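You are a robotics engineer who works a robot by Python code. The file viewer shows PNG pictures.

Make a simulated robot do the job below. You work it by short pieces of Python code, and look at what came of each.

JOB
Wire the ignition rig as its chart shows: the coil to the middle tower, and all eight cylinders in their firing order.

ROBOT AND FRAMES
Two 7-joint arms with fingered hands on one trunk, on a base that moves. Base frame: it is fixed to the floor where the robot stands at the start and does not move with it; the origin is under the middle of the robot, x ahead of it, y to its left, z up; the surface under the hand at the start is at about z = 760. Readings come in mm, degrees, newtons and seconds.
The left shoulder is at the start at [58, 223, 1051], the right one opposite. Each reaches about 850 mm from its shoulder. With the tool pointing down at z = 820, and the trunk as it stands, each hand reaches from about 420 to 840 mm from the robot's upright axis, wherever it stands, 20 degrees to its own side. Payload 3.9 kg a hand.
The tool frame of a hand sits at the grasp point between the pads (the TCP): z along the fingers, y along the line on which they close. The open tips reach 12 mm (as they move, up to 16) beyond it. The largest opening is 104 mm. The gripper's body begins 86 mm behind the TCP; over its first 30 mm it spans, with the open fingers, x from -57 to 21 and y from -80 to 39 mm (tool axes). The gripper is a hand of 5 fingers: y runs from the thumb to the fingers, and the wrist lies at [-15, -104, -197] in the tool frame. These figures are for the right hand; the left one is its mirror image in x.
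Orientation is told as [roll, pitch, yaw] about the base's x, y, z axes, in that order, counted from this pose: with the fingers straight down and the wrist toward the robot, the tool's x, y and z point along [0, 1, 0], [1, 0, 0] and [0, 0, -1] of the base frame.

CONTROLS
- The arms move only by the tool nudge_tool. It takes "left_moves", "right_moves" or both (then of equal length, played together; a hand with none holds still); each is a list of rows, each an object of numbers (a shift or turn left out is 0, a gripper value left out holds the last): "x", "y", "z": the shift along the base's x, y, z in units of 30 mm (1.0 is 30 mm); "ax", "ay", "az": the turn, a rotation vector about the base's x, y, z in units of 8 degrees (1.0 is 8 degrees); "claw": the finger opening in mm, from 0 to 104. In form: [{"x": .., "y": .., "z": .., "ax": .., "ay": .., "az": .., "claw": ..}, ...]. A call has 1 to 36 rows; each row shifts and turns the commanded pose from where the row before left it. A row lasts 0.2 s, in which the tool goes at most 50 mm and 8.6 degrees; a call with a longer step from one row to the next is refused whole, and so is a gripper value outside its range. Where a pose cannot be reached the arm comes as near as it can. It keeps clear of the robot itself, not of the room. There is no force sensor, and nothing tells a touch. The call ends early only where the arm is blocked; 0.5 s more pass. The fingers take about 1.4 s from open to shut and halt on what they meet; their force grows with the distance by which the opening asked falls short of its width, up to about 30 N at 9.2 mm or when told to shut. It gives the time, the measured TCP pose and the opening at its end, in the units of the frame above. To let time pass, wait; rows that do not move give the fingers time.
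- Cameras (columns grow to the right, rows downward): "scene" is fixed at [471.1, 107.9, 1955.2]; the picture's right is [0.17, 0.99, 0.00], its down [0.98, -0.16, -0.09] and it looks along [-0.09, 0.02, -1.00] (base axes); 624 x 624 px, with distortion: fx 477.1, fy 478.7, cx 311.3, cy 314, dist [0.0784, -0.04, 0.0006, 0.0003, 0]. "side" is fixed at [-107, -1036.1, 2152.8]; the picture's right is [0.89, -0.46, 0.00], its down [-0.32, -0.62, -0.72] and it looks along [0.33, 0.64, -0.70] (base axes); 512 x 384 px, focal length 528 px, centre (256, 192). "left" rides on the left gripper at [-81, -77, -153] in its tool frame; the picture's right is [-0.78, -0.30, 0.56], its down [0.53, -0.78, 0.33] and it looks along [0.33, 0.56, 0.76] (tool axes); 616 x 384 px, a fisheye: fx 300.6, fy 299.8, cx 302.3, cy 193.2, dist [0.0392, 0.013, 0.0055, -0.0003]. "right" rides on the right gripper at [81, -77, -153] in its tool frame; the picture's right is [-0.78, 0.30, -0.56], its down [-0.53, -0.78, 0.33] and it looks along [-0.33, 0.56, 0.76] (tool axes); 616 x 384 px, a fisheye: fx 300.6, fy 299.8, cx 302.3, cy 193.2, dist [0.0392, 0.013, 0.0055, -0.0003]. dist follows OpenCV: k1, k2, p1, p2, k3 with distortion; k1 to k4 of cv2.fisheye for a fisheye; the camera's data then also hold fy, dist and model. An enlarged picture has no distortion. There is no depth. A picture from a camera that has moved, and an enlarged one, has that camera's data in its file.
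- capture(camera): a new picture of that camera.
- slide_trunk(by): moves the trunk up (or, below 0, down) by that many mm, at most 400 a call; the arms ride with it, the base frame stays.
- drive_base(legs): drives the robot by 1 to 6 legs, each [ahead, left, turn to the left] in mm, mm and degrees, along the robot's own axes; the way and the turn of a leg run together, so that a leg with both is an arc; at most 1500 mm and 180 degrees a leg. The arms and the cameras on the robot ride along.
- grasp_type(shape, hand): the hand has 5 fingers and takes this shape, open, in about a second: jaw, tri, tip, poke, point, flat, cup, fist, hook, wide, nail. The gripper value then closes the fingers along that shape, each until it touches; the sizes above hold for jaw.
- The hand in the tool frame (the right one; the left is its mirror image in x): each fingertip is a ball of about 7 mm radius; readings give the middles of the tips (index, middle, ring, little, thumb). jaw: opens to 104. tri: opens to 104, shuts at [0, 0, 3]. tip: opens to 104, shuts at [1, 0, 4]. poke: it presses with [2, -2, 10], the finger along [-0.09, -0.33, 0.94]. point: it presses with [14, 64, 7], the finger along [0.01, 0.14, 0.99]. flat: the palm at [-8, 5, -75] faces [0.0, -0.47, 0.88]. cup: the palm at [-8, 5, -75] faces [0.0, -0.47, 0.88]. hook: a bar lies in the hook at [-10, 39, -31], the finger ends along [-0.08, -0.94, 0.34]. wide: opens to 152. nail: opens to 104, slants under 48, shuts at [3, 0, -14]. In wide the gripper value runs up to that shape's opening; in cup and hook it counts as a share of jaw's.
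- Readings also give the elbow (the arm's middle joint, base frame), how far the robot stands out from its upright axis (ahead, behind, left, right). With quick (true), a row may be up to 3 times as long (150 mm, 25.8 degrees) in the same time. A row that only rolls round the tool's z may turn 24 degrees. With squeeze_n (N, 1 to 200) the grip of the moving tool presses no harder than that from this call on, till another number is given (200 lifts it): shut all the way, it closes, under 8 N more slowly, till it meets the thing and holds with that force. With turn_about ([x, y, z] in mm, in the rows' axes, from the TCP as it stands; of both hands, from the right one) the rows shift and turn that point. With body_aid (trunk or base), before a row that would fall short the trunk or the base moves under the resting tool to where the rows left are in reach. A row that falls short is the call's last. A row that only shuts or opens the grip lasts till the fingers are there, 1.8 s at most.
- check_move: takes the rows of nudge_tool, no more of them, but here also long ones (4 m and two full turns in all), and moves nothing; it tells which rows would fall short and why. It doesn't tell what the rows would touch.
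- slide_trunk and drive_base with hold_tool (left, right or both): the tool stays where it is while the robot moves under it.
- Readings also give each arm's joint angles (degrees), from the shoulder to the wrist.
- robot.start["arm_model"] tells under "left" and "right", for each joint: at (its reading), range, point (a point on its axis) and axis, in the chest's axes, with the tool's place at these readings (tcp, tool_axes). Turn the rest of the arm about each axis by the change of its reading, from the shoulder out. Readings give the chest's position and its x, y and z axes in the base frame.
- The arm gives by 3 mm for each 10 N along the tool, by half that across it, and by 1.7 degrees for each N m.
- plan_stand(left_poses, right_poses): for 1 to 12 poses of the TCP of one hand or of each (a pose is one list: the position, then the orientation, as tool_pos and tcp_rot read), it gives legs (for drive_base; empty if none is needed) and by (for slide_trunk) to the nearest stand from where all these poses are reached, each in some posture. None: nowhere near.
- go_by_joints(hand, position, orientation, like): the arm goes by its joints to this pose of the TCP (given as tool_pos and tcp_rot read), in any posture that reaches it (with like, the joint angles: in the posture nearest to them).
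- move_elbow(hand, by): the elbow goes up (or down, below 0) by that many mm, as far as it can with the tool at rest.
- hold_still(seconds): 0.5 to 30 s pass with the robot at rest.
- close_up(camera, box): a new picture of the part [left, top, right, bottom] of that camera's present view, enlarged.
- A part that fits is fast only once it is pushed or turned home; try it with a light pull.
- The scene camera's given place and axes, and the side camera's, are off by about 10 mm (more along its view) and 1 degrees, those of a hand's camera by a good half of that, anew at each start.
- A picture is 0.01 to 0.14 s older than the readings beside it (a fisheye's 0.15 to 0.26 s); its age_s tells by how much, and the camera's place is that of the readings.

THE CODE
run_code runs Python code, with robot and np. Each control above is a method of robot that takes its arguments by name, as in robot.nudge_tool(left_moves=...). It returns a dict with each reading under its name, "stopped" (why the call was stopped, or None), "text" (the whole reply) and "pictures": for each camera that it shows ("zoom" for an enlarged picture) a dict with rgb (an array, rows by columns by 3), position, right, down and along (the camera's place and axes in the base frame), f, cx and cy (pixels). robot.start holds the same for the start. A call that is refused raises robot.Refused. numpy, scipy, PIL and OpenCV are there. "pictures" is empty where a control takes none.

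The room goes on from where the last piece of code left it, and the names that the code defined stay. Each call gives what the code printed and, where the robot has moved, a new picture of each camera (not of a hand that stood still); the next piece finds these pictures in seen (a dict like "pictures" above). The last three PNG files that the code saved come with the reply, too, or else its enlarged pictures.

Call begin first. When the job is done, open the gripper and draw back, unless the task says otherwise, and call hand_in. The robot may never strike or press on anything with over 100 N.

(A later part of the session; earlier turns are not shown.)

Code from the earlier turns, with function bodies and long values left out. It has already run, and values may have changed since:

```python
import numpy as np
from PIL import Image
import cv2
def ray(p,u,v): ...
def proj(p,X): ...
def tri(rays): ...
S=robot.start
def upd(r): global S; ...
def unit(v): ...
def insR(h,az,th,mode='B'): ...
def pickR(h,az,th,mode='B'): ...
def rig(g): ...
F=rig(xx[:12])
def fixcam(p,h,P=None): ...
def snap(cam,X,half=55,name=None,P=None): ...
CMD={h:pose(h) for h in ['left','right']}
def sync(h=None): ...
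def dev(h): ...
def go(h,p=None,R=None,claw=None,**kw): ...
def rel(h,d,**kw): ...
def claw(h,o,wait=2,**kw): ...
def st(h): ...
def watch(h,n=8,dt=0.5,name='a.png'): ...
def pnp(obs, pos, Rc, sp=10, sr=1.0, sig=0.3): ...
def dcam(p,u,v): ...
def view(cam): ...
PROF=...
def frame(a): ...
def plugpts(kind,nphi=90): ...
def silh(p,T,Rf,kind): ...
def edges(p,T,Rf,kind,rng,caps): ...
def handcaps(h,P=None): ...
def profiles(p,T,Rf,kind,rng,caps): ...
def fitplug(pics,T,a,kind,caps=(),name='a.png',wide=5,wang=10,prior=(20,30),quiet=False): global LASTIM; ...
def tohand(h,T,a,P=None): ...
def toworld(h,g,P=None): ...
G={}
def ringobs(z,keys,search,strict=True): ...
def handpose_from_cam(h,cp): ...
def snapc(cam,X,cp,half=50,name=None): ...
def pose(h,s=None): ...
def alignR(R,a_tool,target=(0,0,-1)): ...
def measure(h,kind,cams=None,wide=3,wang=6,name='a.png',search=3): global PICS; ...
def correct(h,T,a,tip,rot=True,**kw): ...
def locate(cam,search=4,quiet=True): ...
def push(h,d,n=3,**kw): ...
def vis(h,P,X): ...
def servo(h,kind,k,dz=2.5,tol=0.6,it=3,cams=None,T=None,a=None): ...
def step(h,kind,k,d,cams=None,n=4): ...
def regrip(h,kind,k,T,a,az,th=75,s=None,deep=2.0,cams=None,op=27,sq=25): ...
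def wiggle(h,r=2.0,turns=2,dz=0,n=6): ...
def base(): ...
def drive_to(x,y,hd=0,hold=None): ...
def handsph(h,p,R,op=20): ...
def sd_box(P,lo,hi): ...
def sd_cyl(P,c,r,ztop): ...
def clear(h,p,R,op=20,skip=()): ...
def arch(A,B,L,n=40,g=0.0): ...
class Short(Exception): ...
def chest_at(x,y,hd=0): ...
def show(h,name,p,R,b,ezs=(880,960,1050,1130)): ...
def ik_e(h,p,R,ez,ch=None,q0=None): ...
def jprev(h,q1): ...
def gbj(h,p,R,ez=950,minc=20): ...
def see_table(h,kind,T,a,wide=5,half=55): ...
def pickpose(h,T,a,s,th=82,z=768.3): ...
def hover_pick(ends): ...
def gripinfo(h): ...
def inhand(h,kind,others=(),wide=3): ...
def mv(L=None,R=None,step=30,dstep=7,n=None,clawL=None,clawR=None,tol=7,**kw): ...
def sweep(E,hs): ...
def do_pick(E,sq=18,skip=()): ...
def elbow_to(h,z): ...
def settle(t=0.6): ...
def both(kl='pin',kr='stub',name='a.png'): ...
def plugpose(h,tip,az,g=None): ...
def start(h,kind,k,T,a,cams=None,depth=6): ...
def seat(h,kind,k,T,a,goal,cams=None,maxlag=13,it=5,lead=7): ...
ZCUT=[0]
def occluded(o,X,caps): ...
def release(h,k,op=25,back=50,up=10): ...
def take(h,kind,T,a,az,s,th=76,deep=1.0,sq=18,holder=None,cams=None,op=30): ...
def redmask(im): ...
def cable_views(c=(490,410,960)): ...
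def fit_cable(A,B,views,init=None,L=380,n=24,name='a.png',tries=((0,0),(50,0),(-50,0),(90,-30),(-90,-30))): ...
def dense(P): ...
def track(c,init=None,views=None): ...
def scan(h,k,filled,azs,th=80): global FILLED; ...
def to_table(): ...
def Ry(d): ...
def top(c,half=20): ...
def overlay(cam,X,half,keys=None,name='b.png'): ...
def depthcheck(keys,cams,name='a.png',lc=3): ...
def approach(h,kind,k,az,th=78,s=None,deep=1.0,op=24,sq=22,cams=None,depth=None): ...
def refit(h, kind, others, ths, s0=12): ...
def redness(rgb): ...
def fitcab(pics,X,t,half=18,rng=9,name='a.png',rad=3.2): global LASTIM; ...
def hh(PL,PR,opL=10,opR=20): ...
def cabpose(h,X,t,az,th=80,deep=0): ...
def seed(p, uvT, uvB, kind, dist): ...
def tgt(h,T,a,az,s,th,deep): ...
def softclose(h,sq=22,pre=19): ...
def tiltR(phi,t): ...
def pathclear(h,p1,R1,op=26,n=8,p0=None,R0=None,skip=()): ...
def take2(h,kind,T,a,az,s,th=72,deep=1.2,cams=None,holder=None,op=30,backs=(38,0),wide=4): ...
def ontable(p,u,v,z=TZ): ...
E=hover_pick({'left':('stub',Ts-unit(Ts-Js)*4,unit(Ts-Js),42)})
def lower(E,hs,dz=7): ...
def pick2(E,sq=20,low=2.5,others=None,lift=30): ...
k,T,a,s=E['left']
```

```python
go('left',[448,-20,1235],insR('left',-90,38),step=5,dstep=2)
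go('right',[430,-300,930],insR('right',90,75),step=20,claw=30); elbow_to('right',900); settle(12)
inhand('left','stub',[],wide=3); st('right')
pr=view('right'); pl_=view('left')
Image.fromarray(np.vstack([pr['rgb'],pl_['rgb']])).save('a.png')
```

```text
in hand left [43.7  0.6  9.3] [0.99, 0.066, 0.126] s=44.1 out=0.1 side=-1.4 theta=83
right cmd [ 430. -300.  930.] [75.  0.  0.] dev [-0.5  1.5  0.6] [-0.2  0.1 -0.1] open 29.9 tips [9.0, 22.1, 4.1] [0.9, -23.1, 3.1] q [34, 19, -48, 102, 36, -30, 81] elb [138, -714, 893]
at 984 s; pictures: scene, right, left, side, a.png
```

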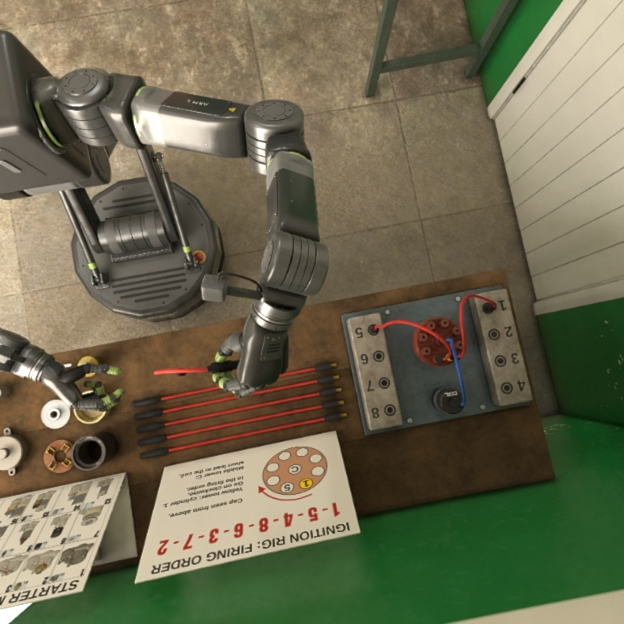

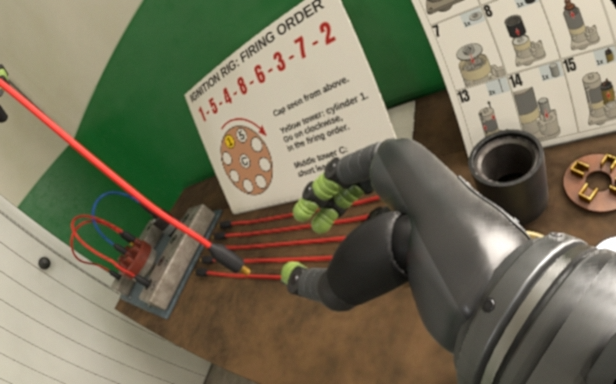

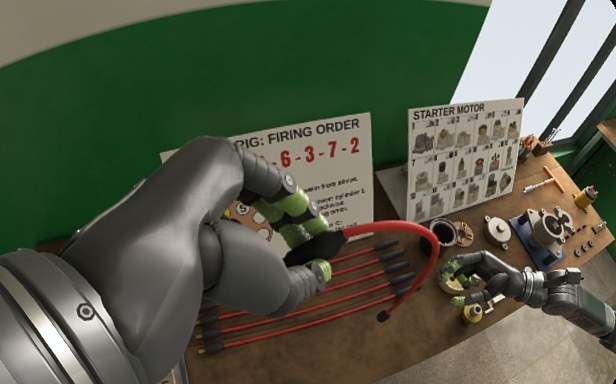

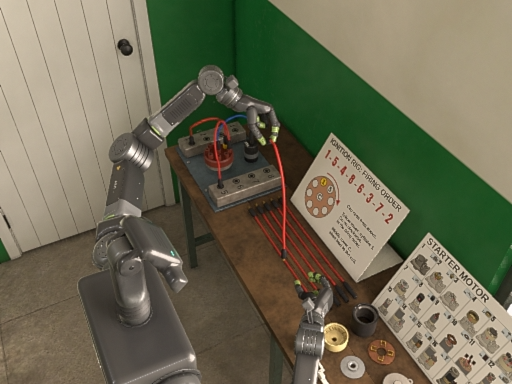

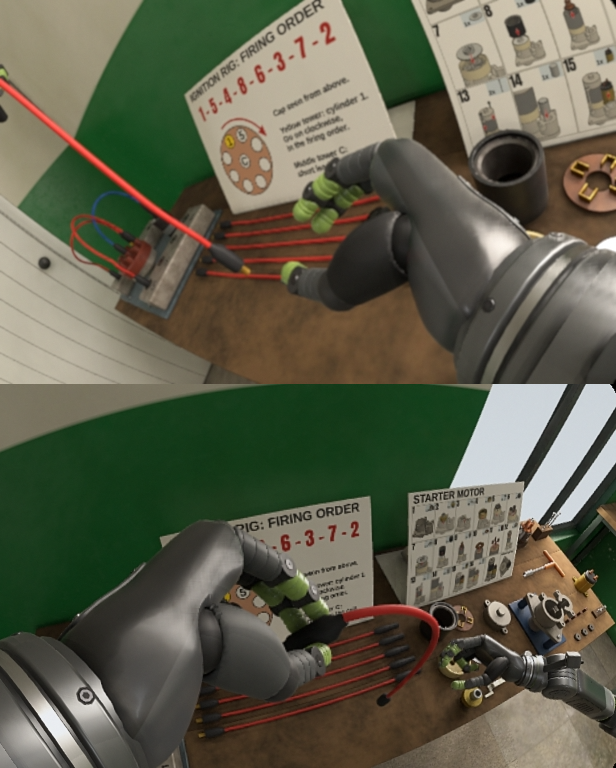

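```python
B0,e=tri([ray(pr,226,258),ray(pl_,383,316)]); print(B0,e)
a=np.array([0,0,-1.]); T=B0+a*30
settle(25)
def fitd(h,T,a,cams,wide=5,wang=5,kind='pin',prior=(20,30)):
    c=T-a*(PROF[kind]['L']+12); hf={'left':30,'right':30,'side':43,'scene':30,h:60}
    return fitplug([snap(k,c,hf[k]) for k in cams],T,a,kind,caps=handcaps('left')+handcaps('right'),name=None,wide=wide,wang=wang,prior=prior)
for i in range(3):
    T,a=fitd('right',T,a,['right','left'],wide=7); settle(0.5)
Image.fromarray(LASTIM).save('a.png')
```

```text
[ 434.  -170.2  907.3] [0.13, 0.13]
tip [ 433.8 -171.8  875.8] axis [-0.001, 0.002, -1.0] n [(133, 148), (135, 157)] med 0.09 inl 0.94
tip [ 433.8 -171.8  875.8] axis [-0.002, 0.001, -1.0] n [(132, 149), (136, 157)] med 0.1 inl 0.94
tip [ 433.8 -171.8  875.8] axis [-0.002, 0.001, -1.0] n [(133, 149), (136, 157)] med 0.1 inl 0.94
at 1011 s; pictures: scene, side, a.png
```

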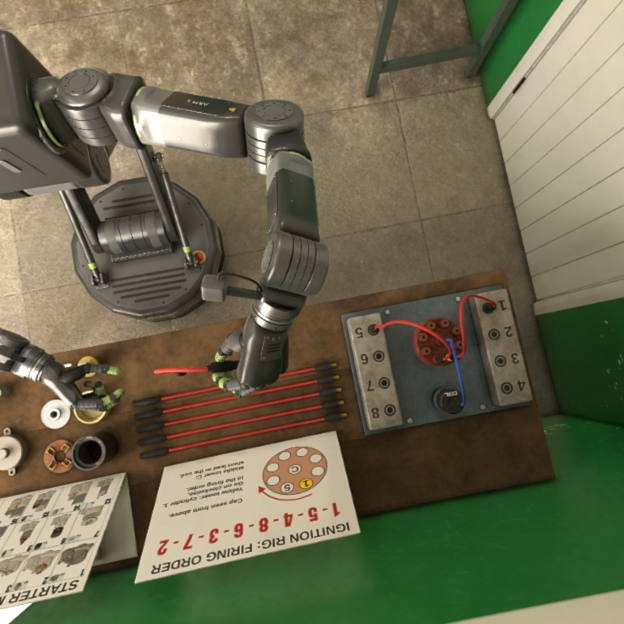

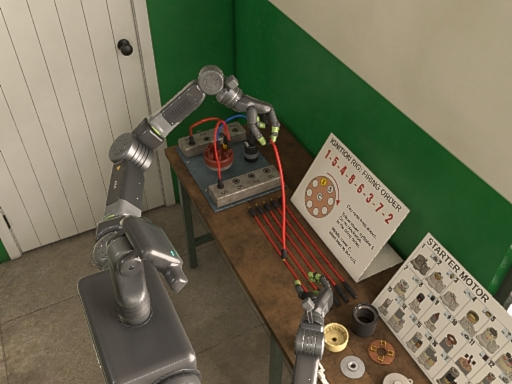

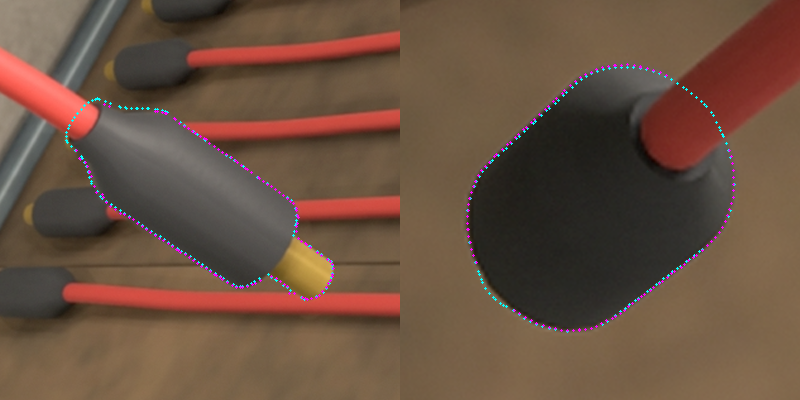

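```python
def around(h,T,a,az,s,th,deep,cams,kind='pin',wait=4):
    p,R=tgt(h,T,a,az,s,th,deep); d=-unit([R[0,2],R[1,2],0])
    go(h,p+d*35,R,step=12,claw=30); settle(1); T,a=fitd(h,T,a,cams,kind=kind); p,R=tgt(h,T,a,az,s,th,deep)
    go(h,p-0.7*dev(h)[0],R,step=5); settle(wait)
    for i in range(2):
        T,a=fitd(h,T,a,cams,wide=4,wang=4,kind=kind); G[h]=tohand(h,T,a); print(gripinfo(h)); im=LASTIM
        T1,a1=fitd(h,T,a,[h],wide=2,wang=1,kind=kind,prior=(10,0.5)); g=G[h]; G[h]=tohand(h,T1,a1); print('  mono',gripinfo(h)); G[h]=g
        e=tgt(h,T,a,az,s,th,deep)[0]-pose(h)[0]
        if np.linalg.norm(e)<1.6 or np.linalg.norm(e)>8 or i==1: break
        rel(h,e*0.9,n=3); settle(2)
    o='left' if h=='right' else 'right'; z=snap(o,T-a*s,25); im2=np.clip(255*(np.asarray(z['rgb'])/255.)**0.7,0,255).astype(np.uint8).copy(); P=pose(h)
    for q in np.array(S[h+'_fingertips'],float)[[0,1,4]]:
        u=proj(z,P[0]+P[1]@q)[0]; cv2.circle(im2,(int(u[0]),int(u[1])),4,(0,0,255),-1)
    u=proj(z,T-a*s)[0]; cv2.circle(im2,(int(u[0]),int(u[1])),4,(0,255,255),-1)
    Image.fromarray(np.hstack([im,cv2.resize(im2,(400,400))])).save('a.png'); return T,a
T,a=around('right',T,a,90,32.5,78,0.8,['right','left'])
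```

```text
tip [ 426.4 -169.2  879.4] axis [-0.005, 0.0, -1.0] n [(69, 112), (140, 162)] med 0.06 inl 0.98
tip [ 426.3 -171.2  874.6] axis [-0.001, 0.006, -1.0] n [(92, 97), (137, 160)] med 0.07 inl 0.93
s=35.3 out=-1.4 side=-0.7 theta=78
tip [ 427.1 -170.2  874.6] axis [0.035, 0.056, -0.998] n [(102, 102)] med 0.04 inl 0.96
  mono s=35.2 out=-2.1 side=-1.1 theta=75
tip [ 426.2 -171.   875.6] axis [-0.001, 0.005, -1.0] n [(86, 103), (137, 160)] med 0.06 inl 0.96
s=31.4 out=-2.3 side=-2.5 theta=78
tip [ 426.4 -170.8  874.4] axis [0.003, 0.005, -1.0] n [(97, 101)] med 0.03 inl 0.96
  mono s=32.6 out=-2.1 side=-2.4 theta=78
at 1023 s; pictures: scene, right, side, a.png
```

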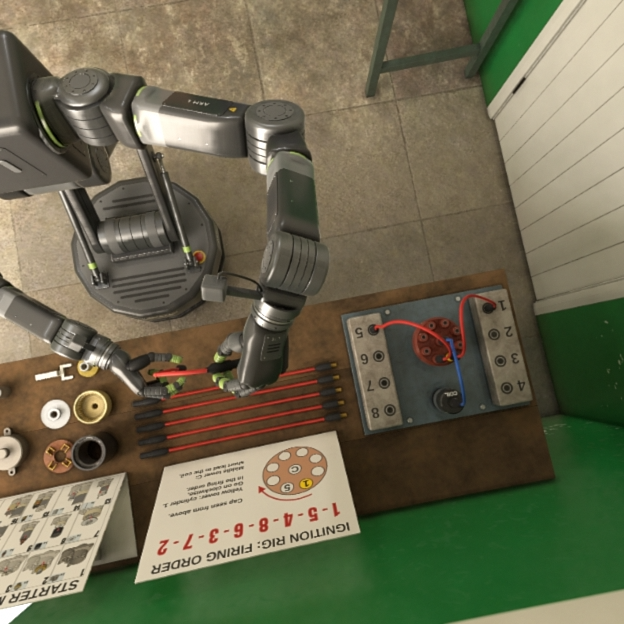

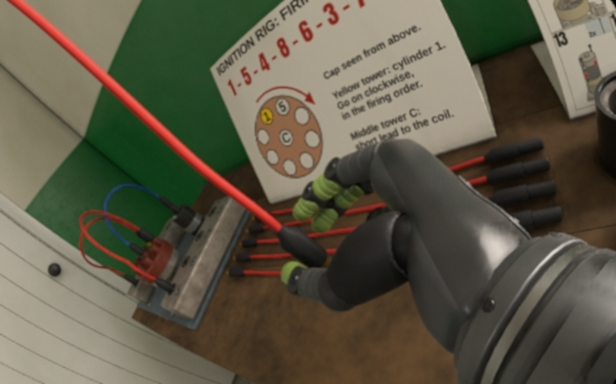

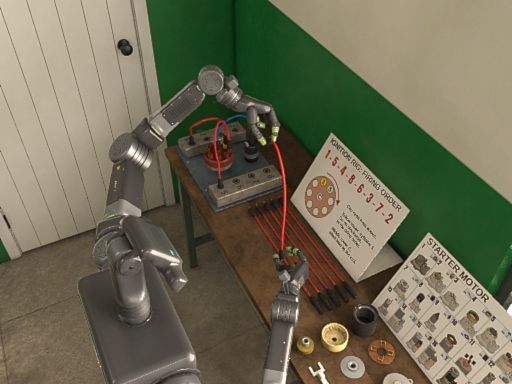

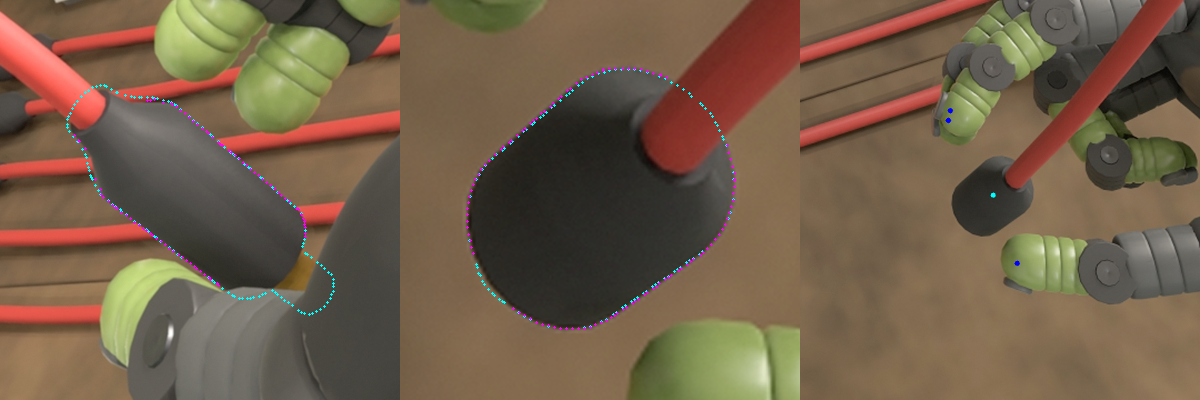

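```python
rel('right',[-2,-0.8,0],n=3); settle(1); G['right']=tohand('right',T,a)
softclose('right',20); inhand('right','pin',[],wide=3); i1=LASTIM; inhand('left','stub',[],wide=3); Image.fromarray(np.hstack([i1,LASTIM])).save('a.png')
pt,Rt=plugpose('right',F['t4']+[0,0,3],101); print(pt,clear('right',pt,Rt,op=11,skip=('t4',)))
for b in [(-10,210),(-10,280)]:
    show('right',str(b),pt,Rt,b,ezs=(880,940,1000))
    for P in [([540,490,1130],insR('left',-105,50)),([560,520,1100],insR('left',-110,55))]:
        P=(np.array(P[0],float),P[1]); show('left',str(b),*P,b,ezs=(1000,1080,1160)); print(clear('left',*P),vis('left',P,F['t4']+[0,0,20]))
```

```text
right opening 16.7 [8.7, 15.6, 3.5] [-0.3, -14.0, 2.6]
right opening 13.9 [8.9, 15.2, 3.7] [0.3, -13.8, 3.1]
right opening 12.9 [8.9, 15.2, 3.7] [-0.6, -11.9, 2.9]
  in hand right [-31.5   1.7  12.3] [-0.962, 0.047, 0.268] s=32.8 out=-0.0 side=1.1 theta=74
  in hand left [44.2  0.5  7.4] [0.995, 0.06, 0.086] s=44.4 out=0.0 side=-1.2 theta=85
[491.9 371.4 907.1] [('t5', 4.6), ('cab5', 10.0), ('C', 24.6), ('t8', 29.7)]
right (-10, 210) [33, 3, -37, 85, 61, -40, 43] e0 m26 el[192, -16, 880] | [49, 16, -64, 85, 67, -20, 63] e0 m15 el[250, -84, 940] | [63, 20, -85, 85, 45, -7, 100] e0 m2 el[288, -103, 1000]
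left (-10, 210) [65, 24, 12, 74, 67, -111, 18] e0 m4 el[288, 575, 1032] | [69, 49, -27, 74, 102, -84, 21] e0 m31 el[227, 679, 1080] | [93, 61, -73, 74, 129, -66, 12] e0 m35 el[193, 715, 1160]
[('cabb', 119.2), ('cab1', 138.2), ('cab5', 151.8), ('t1', 212.2)] (array([350. , 323.2]), 44, 447)
left (-10, 210) [68, 27, 12, 56, 70, -109, 6] e1 m6 el[289, 588, 1050] | [71, 44, -25, 55, 104, -91, 6] e0 m24 el[248, 658, 1080] | [94, 55, -81, 55, 143, -74, -5] e0 m21 el[220, 695, 1160]
[('cabb', 118.7), ('cab1', 143.9), ('cab5', 162.4), ('t1', 197.3)] (array([364.4, 315.3]), 49, 440)
right (-10, 280) [31, 13, -34, 91, 70, -42, 39] e0 m36 el[182, 0, 880] | [45, 26, -59, 91, 81, -22, 49] e0 m17 el[227, -65, 940] | [60, 30, -81, 91, 91, -7, 52] e0 m2 el[263, -88, 1000]
left (-10, 280) [63, 17, 10, 83, 63, -109, 25] e0 m6 el[296, 607, 1014] | [70, 47, -34, 82, 101, -76, 30] e0 m39 el[236, 740, 1080] | [93, 58, -73, 82, 124, -59, 22] e0 m40 el[208, 774, 1160]
[('cabb', 119.2), ('cab1', 138.2), ('cab5', 151.8), ('t1', 212.2)] (array([350. , 323.2]), 44, 447)
left (-10, 280) [64, 20, 11, 68, 68, -107, 14] e0 m8 el[294, 622, 1021] | [71, 46, -37, 67, 111, -78, 14] e0 m37 el[243, 734, 1080] | [94, 55, -82, 67, 141, -63, 3] e0 m23 el[223, 763, 1160]
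[('cabb', 118.7), ('cab1', 143.9), ('cab5', 162.4), ('t1', 197.3)] (array([364.4, 315.3]), 49, 440)
at 1030 s; pictures: scene, right, side, a.png
```

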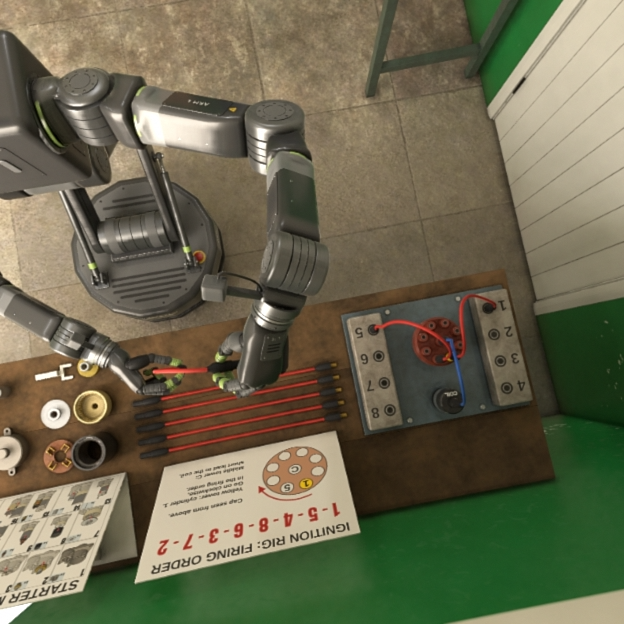

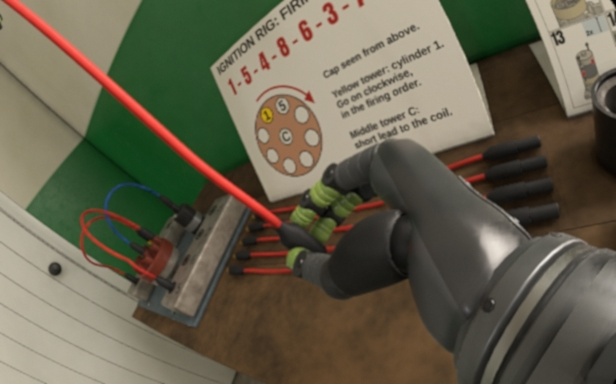

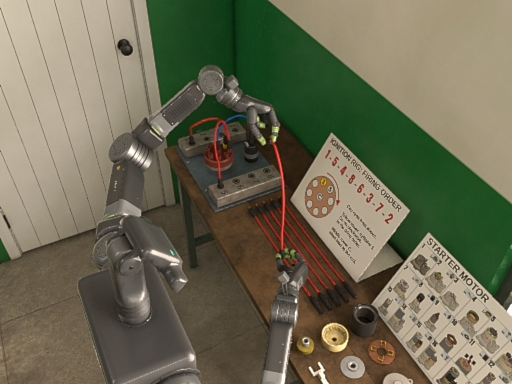

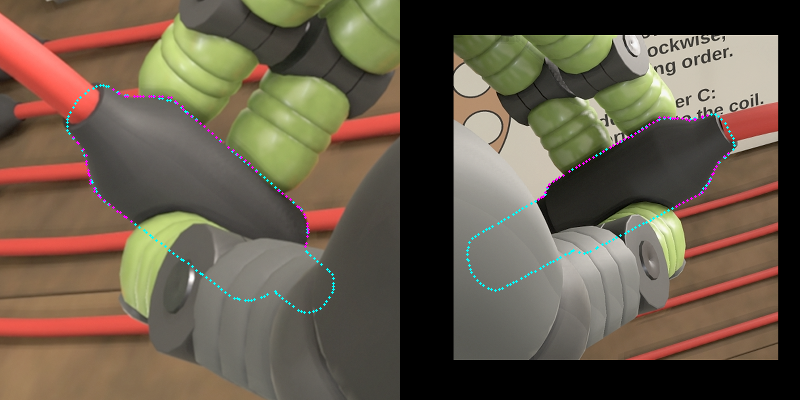

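```python
mv(L=([448,-35,1215],insR('left',-92,40)),R=(CMD['right'][0]+[0,0,20],None),step=8)
drive_to(-10,-200,hold='both')
Rr=plugpose('right',F['t4'],100)[1]
mv(L=([590,-105,1195],insR('left',-108,42)),R=([515,-220,935],Rr),step=15,dstep=4); st('left'); st('right')
elbow_to('right',900)
drive_to(-10,245)
inhand('left','stub',[],wide=3); i1=LASTIM; inhand('right','pin',[],wide=3); Image.fromarray(np.hstack([i1,LASTIM])).save('a.png'); st('left'); st('right')
```

```text
base [  -9.6 -196.4   -0.1]
left cmd [ 590. -105. 1195.] [-42.   0. -18.] dev [2.1 0.4 0.1] [0.1 0.1 0.2] open 10.4 tips [-8.0, 13.0, 5.5] [-1.1, -14.4, 2.8] q [102, 35, -72, 68, 111, -66, 30] elb [293, 200, 1208]
right cmd [ 515. -220.  935.] [74.5  2.7 10. ] dev [-0.4  1.  -0.7] [-0.3 -0.  -0.2] open 11.9 tips [8.4, 14.0, 4.5] [-0.9, -11.7, 1.3] q [51, 42, -62, 93, 113, -23, 28] elb [215, -625, 993]
right elbow [177.9, -552.8, 909.4] [ 32.  26. -28.  93.  85. -47.  34.]
base [ -3.7 240.3  -0.6]
  in hand left [43.5  1.7  6.7] [0.992, 0.093, 0.083] s=43.7 out=-0.5 side=-1.4 theta=85
  in hand right [-30.9   2.4  14.2] [-0.954, 0.067, 0.291] s=32.8 out=1.1 side=1.2 theta=73
left cmd [ 592.9  325.4 1194.3] [-41.9   0.1 -18.3] dev [-0. -0. -0.] [-0. -0. -0.] open 10.5 tips [-9.3, 12.3, 3.7] [0.9, -13.4, 2.6] q [102, 35, -72, 68, 111, -66, 31] elb [297, 632, 1207]
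right cmd [516.8 213.  934. ] [74.3  2.7  9.9] dev [-0. -0. -0.] [-0. -0. -0.] open 12.0 tips [8.6, 14.1, 3.0] [-0.4, -11.1, 1.8] q [33, 25, -28, 92, 86, -47, 33] elb [183, -120, 907]
at 1050 s; pictures: scene, right, left, side, a.png
```

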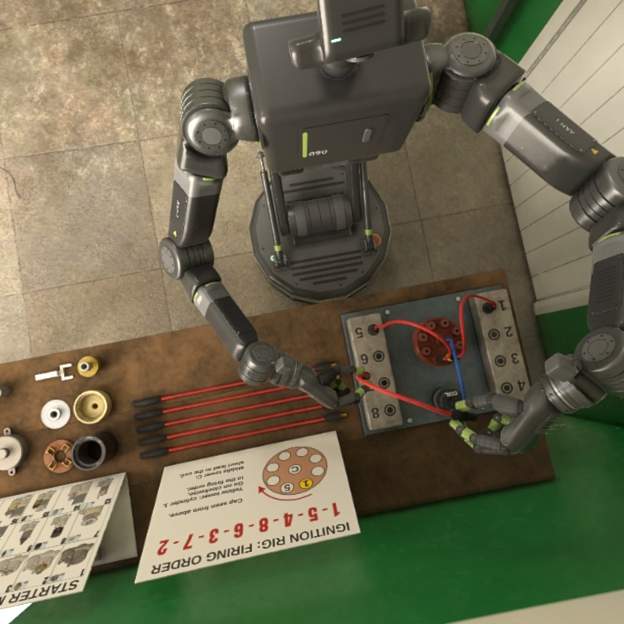

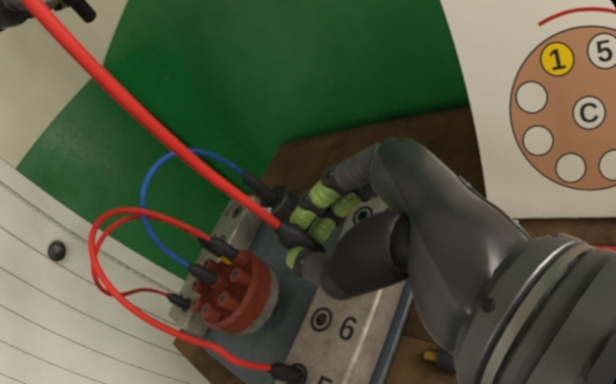

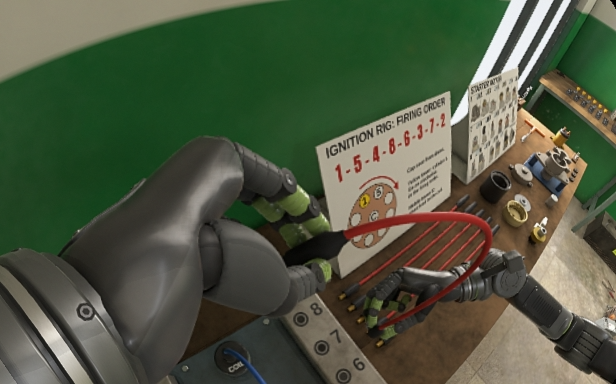

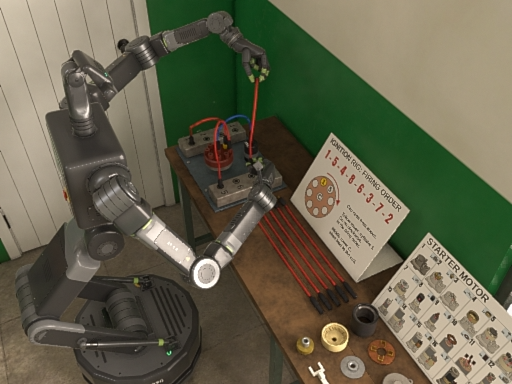

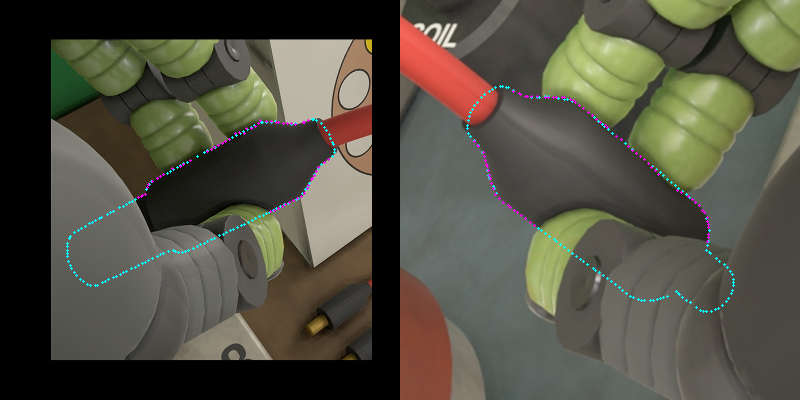

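```python
p,R=plugpose('right',F['t4']+[8,-45,16],101); print(pathclear('right',p,R,op=12))
d=p-CMD['right'][0]
mv(L=(CMD['left'][0]+d+[0,10,5],None),R=(p,R),step=10); settle()
CS4=['right','scene','side']
T,a=measure('right','pin',['right','scene','side','left'],wide=3,wang=6,search=6); st('left'); st('right')
```

```text
('cab5', 31.8)
tip [497.9 328.  887.2] axis [-0.045, -0.09, -0.995] n [(56, 65), (61, 95), (44, 60), (155, 179)] med 0.09 inl 0.87
  in hand [-32.4   1.6  13.6] [-0.976, 0.011, 0.215] hand-cmd [-0.6 -0.6  2. ]
left cmd [ 576.2  447.7 1185.5] [-41.9   0.1 -18.3] dev [1.8 0.5 1.7] [-0.   0.   0.1] open 10.5 tips [-7.6, 12.9, 4.4] [-0.3, -14.0, 3.2] q [100, 47, -68, 67, 116, -73, 19] elb [260, 687, 1195]
right cmd [500.1 325.3 920.2] [73.1  3.8 11. ] dev [-0.3  0.   1.8] [-0.1  0.3 -0.1] open 11.7 tips [7.5, 13.5, 3.8] [-0.4, -11.1, 1.8] q [34, 15, -37, 92, 69, -43, 45] elb [201, -55, 894]
at 1055 s; pictures: scene, right, left, side, a.png
```

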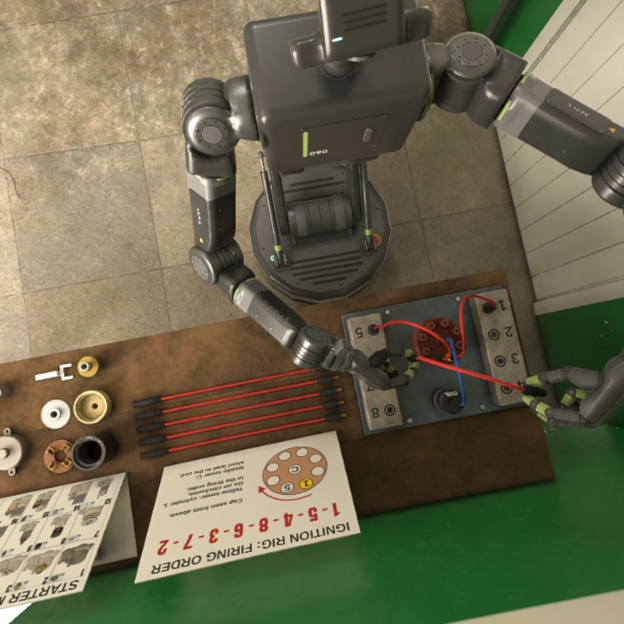

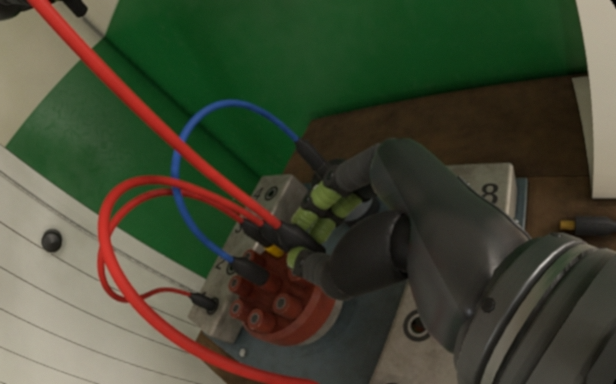

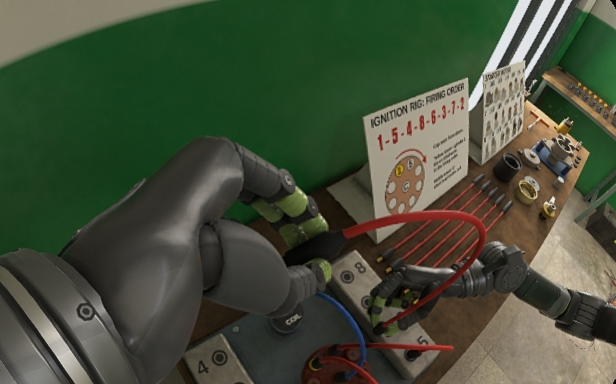

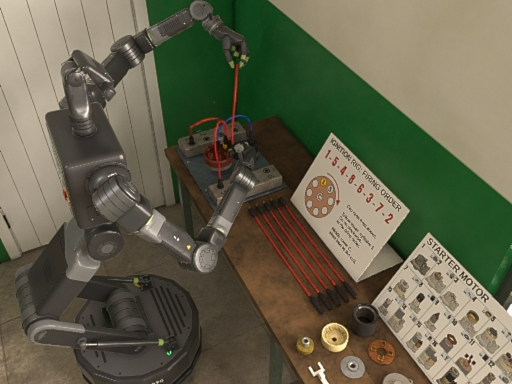

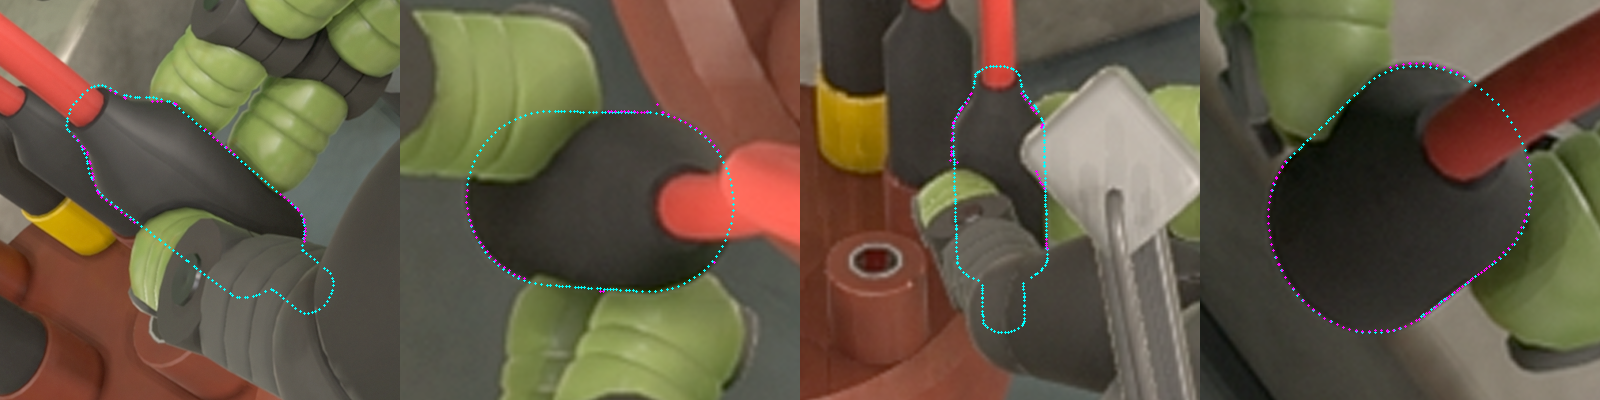

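```python
CS4=['right','scene','left']
correct('right',T,a,F['t4']+[4,-22,11]); rel('left',[0,25,-15],step=8); settle()
T,a=measure('right','pin',CS4,wide=3,wang=5,name='b.png'); print(clear('right',*pose('right'),op=12))
correct('right',T,a,F['t4']+[0,0,6]); settle(); ZCUT[0]=F['t4'][2]+0.5
T,a=measure('right','pin',CS4,wide=3,wang=4); print(T-F['t4'],clear('right',*pose('right'),op=12,skip=('t4',)))
```

```text
tip [497.4 353.6 881. ] axis [0.057, 0.034, -0.998] n [(50, 66), (61, 96), (40, 134)] med 0.08 inl 0.9
  in hand [-31.7   3.6  14.7] [-0.968, 0.073, 0.242] hand-cmd [-0.4 -1.3  1.1]
[('cab5', 27.1), ('t5', 30.4), ('t4', 33.1), ('t8', 43.7)]
tip [490.7 375.6 877.5] axis [-0.01, 0.022, -1.0] n [(62, 69), (29, 94), (41, 137)] med 0.09 inl 0.91
  in hand [-31.9   3.2  15.4] [-0.963, 0.066, 0.26] hand-cmd [-0.4 -1.2  2.6]
[-0.6  0.8  7.1] [('t5', 9.3), ('cab5', 12.9), ('C', 28.1), ('cabb', 34.1)]
at 1060 s; pictures: scene, right, left, side, b.png, a.png
```

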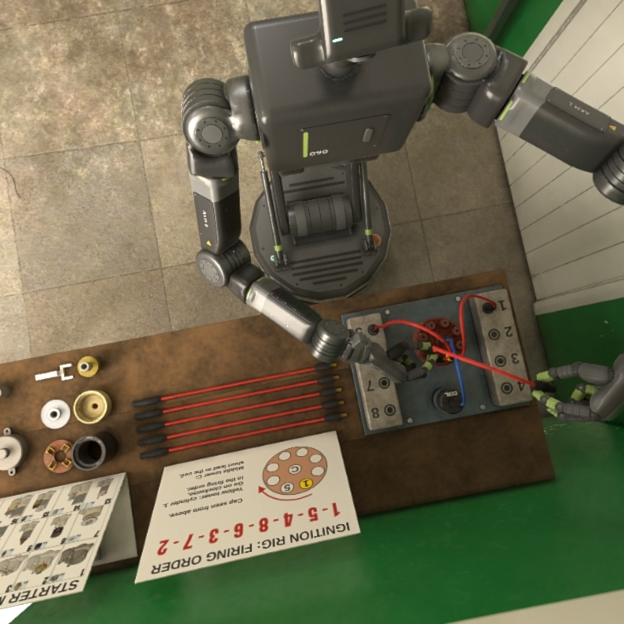

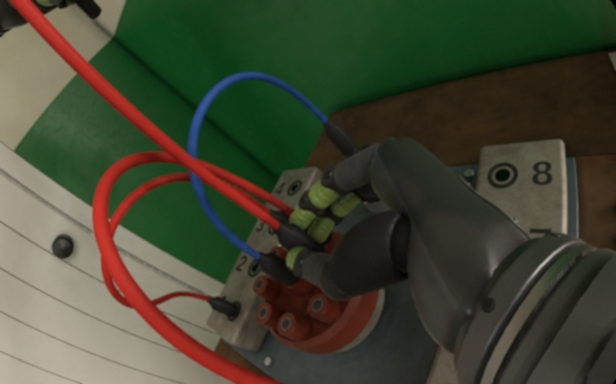

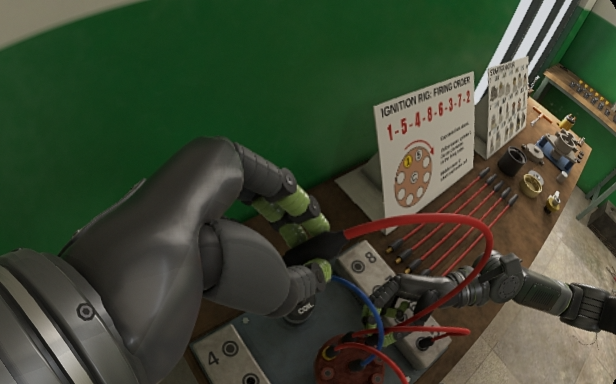

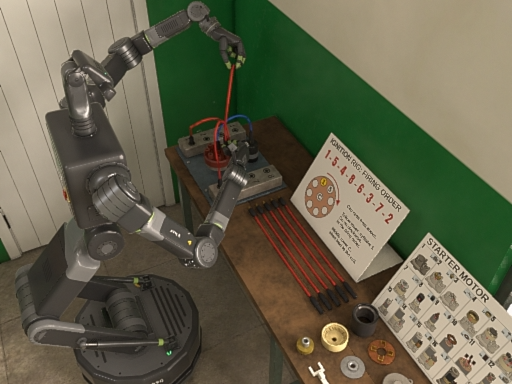

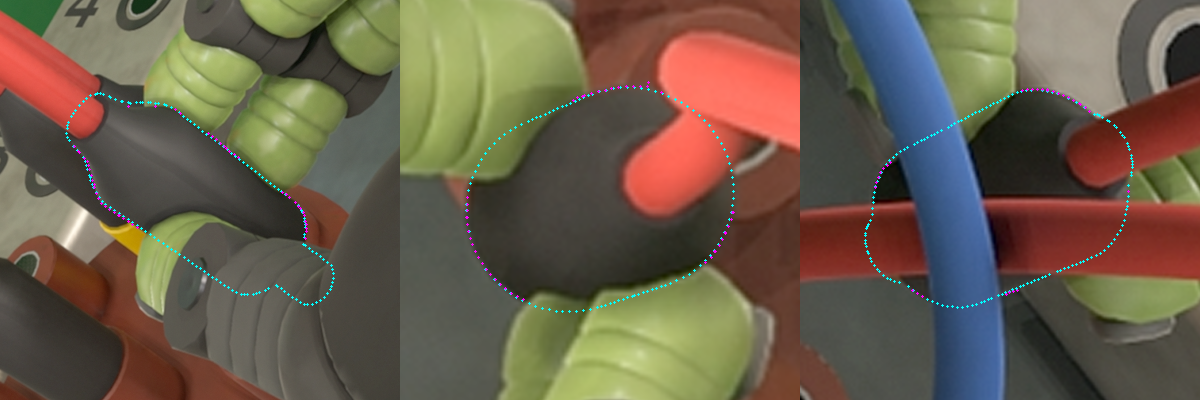

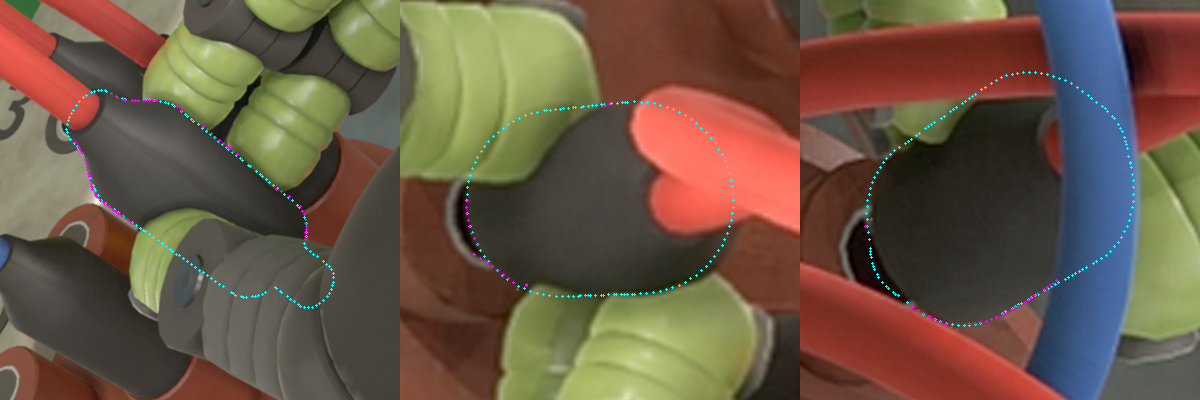

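```python
CS4=['right','scene','left','side']
T,a=start('right','pin','t4',T,a,cams=CS4); print(gripinfo('right'))
```

```text
==> err [-0.63, 0.83, 7.08] tilt 1.4
tip [490.3 375.5 873.8] axis [-0.009, 0.034, -0.999] n [(71, 77), (39, 93), (39, 136), (56, 64)] med 0.12 inl 0.81
  in hand [-31.4   3.   15.2] [-0.96, 0.069, 0.272] hand-cmd [-1.2 -0.7  2.4]
==> err [-1.07, 0.74, 3.38] tilt 2.0
tip [491.2 374.3 873.5] axis [0.003, 0.004, -1.0] n [(77, 83), (67, 113), (40, 137), (46, 65)] med 0.16 inl 0.72
  in hand [-30.9   2.6  14.1] [-0.959, 0.074, 0.273] hand-cmd [-0.7 -0.4  1.6]
==> err [-0.16, -0.42, 3.05] tilt 0.3
tip [491.3 374.9 865. ] axis [-0.042, -0.037, -0.998] n [(55, 61), (44, 94), (53, 137), (30, 46)] med 0.09 inl 0.85
  in hand [-31.6   2.   15.7] [-0.97, 0.02, 0.242] hand-cmd [ 0.2 -1.3  3.3]
>>> err [-0.   0.2 -5.4] lag [ 0.8 -0.8  3.1] open 12.0
s=33.7 out=4.1 side=2.3 theta=76
at 1065 s; pictures: scene, right, side, a.png
```

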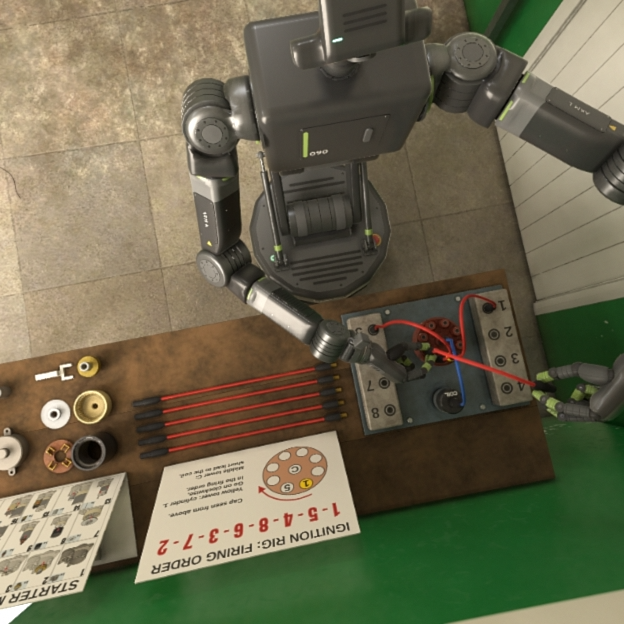

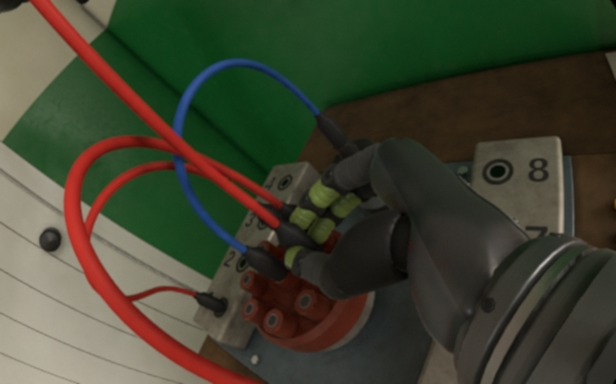

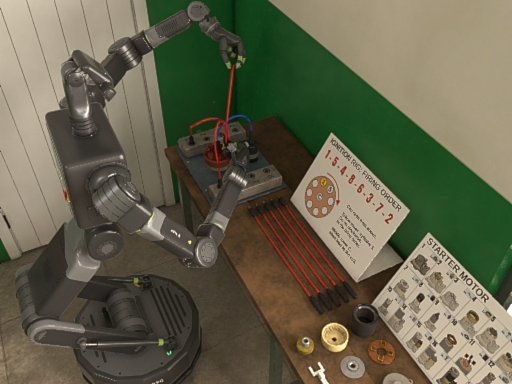

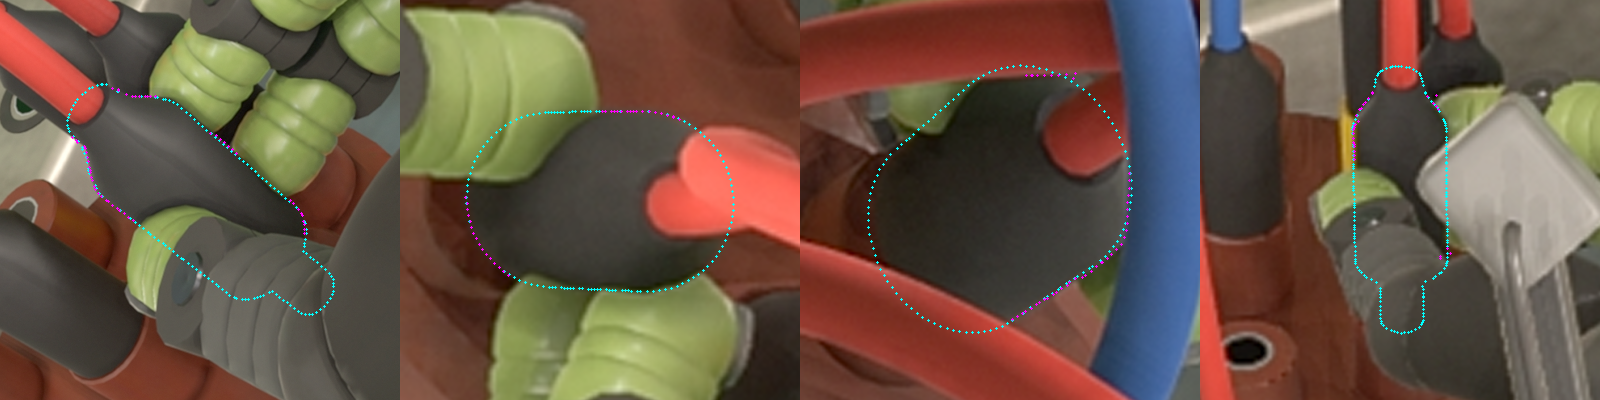

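```python
push('right',[0,0.5,-4],n=3); wiggle('right',1.5,1,dz=3); settle(0.5)
T,a=measure('right','pin',CS4,wide=5,wang=6); print('>>>',T-F['t4'],'lag',dev('right')[0],gripinfo('right'),S['right_opening'])
```

```text
tip [491.6 375.4 861.2] axis [-0.012, -0.018, -1.0] n [(58, 59), (59, 93), (56, 136), (31, 49)] med 0.1 inl 0.82
  in hand [-31.8   2.6  15.1] [-0.966, 0.052, 0.253] hand-cmd [-0.3 -0.9  6.5]
>>> [ 0.2  0.6 -9.2] lag [-0.4 -0.8  6.5] s=33.8 out=3.0 side=1.9 theta=75 12.2
at 1069 s; pictures: scene, right, side, a.png
```

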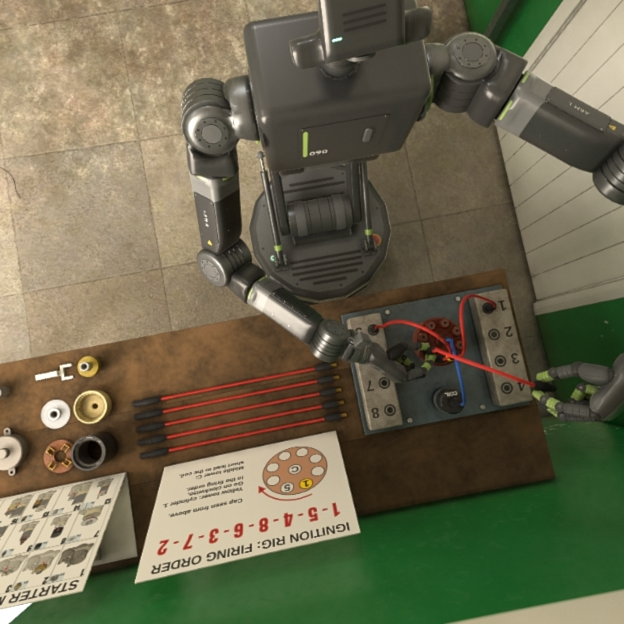

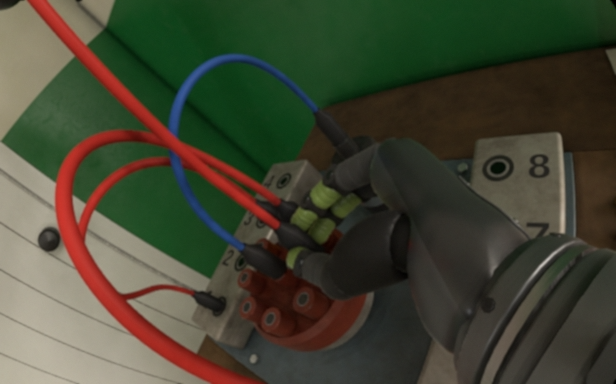

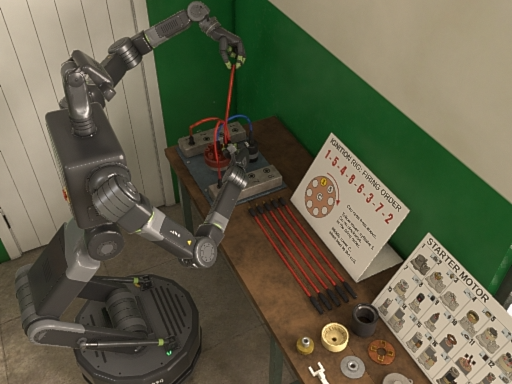

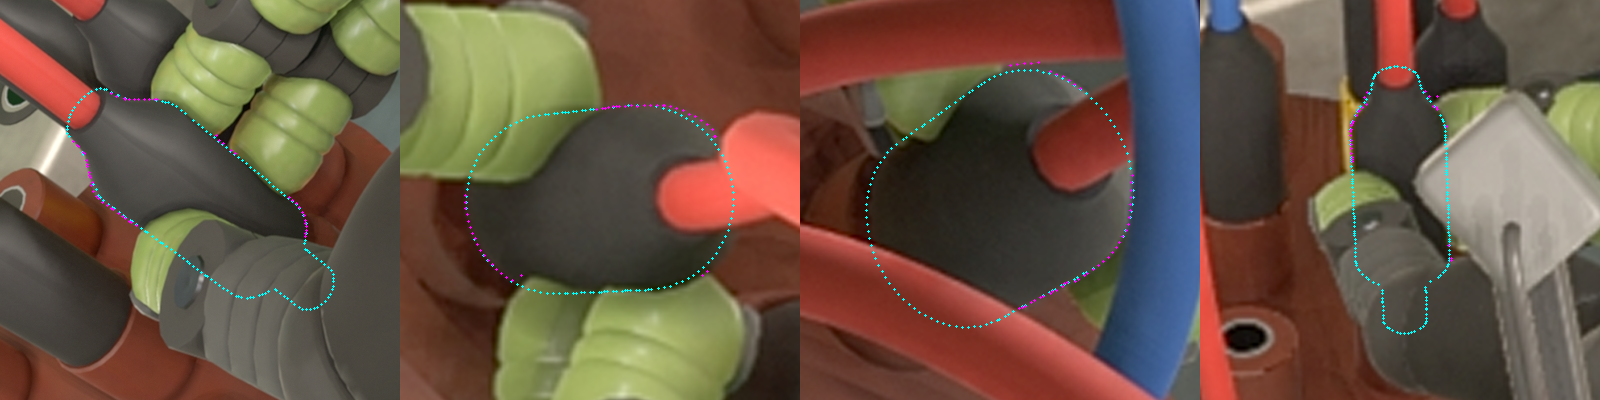

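```python
T,a=regrip('right','pin','t4',T,a,100,th=78,s=32.5,deep=1.5,cams=CS4,op=21,sq=24); print(gripinfo('right'))
T,a=seat('right','pin','t4',T,a,15.7,cams=CS4,it=4)
```

```text
right opening 21.7 [9.3, 17.1, 4.6] [-0.2, -18.6, 2.6]
right opening 14.9 [8.5, 11.9, 2.8] [0.3, -13.6, 2.1]
tip [491.4 374.7 861.6] axis [0.006, 0.019, -1.0] n [(65, 74), (70, 105), (34, 106), (47, 75)] med 0.13 inl 0.69
  in hand [-33.7   0.1   9.6] [-0.974, 0.012, 0.227] hand-cmd [-1.9 -0.4  2.5]
>>> err [ 0.  -0.1 -8.8] lag [-2.2 -0.8  2.6]
s=34.2 out=-1.8 side=0.7 theta=77
tip [491.6 375.2 858.7] axis [-0.033, 0.017, -0.999] n [(79, 79), (78, 106), (50, 108), (58, 81)] med 0.18 inl 0.75
  in hand [-31.7  -1.8   9.6] [-0.974, -0.033, 0.223] hand-cmd [-0.2 -1.1  9.5]
>>> depth 11.7 xy [0.2 0.4] lag [-0.2 -0.6  8. ] open 12.4 s=32.3 out=-1.3 side=0.2 theta=77
tip [493.6 378.7 854.9] axis [0.052, 0.101, -0.994] n [(59, 61), (55, 105), (43, 68), (49, 54)] med 0.1 inl 0.84
  in hand [-32.1   2.   11.4] [-0.956, 0.062, 0.288] hand-cmd [-0.2 -0.7 11.9]
>>> depth 15.5 xy [2.3 3.9] lag [ 0.4 -2.5 11.2] open 12.9 s=33.1 out=-1.8 side=0.9 theta=73
tip [493.7 378.8 855.1] axis [0.057, 0.105, -0.993] n [(63, 63), (56, 101), (48, 70), (49, 54)] med 0.13 inl 0.83
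  in hand [-32.7   2.8  12.2] [-0.95, 0.079, 0.302] hand-cmd [-0.6 -1.   2.6]
>>> rest depth 15.4 xy [2.3 4. ] s=34.0 out=-1.8 side=1.1 theta=72
at 1084 s; pictures: scene, right, side, b.png
```

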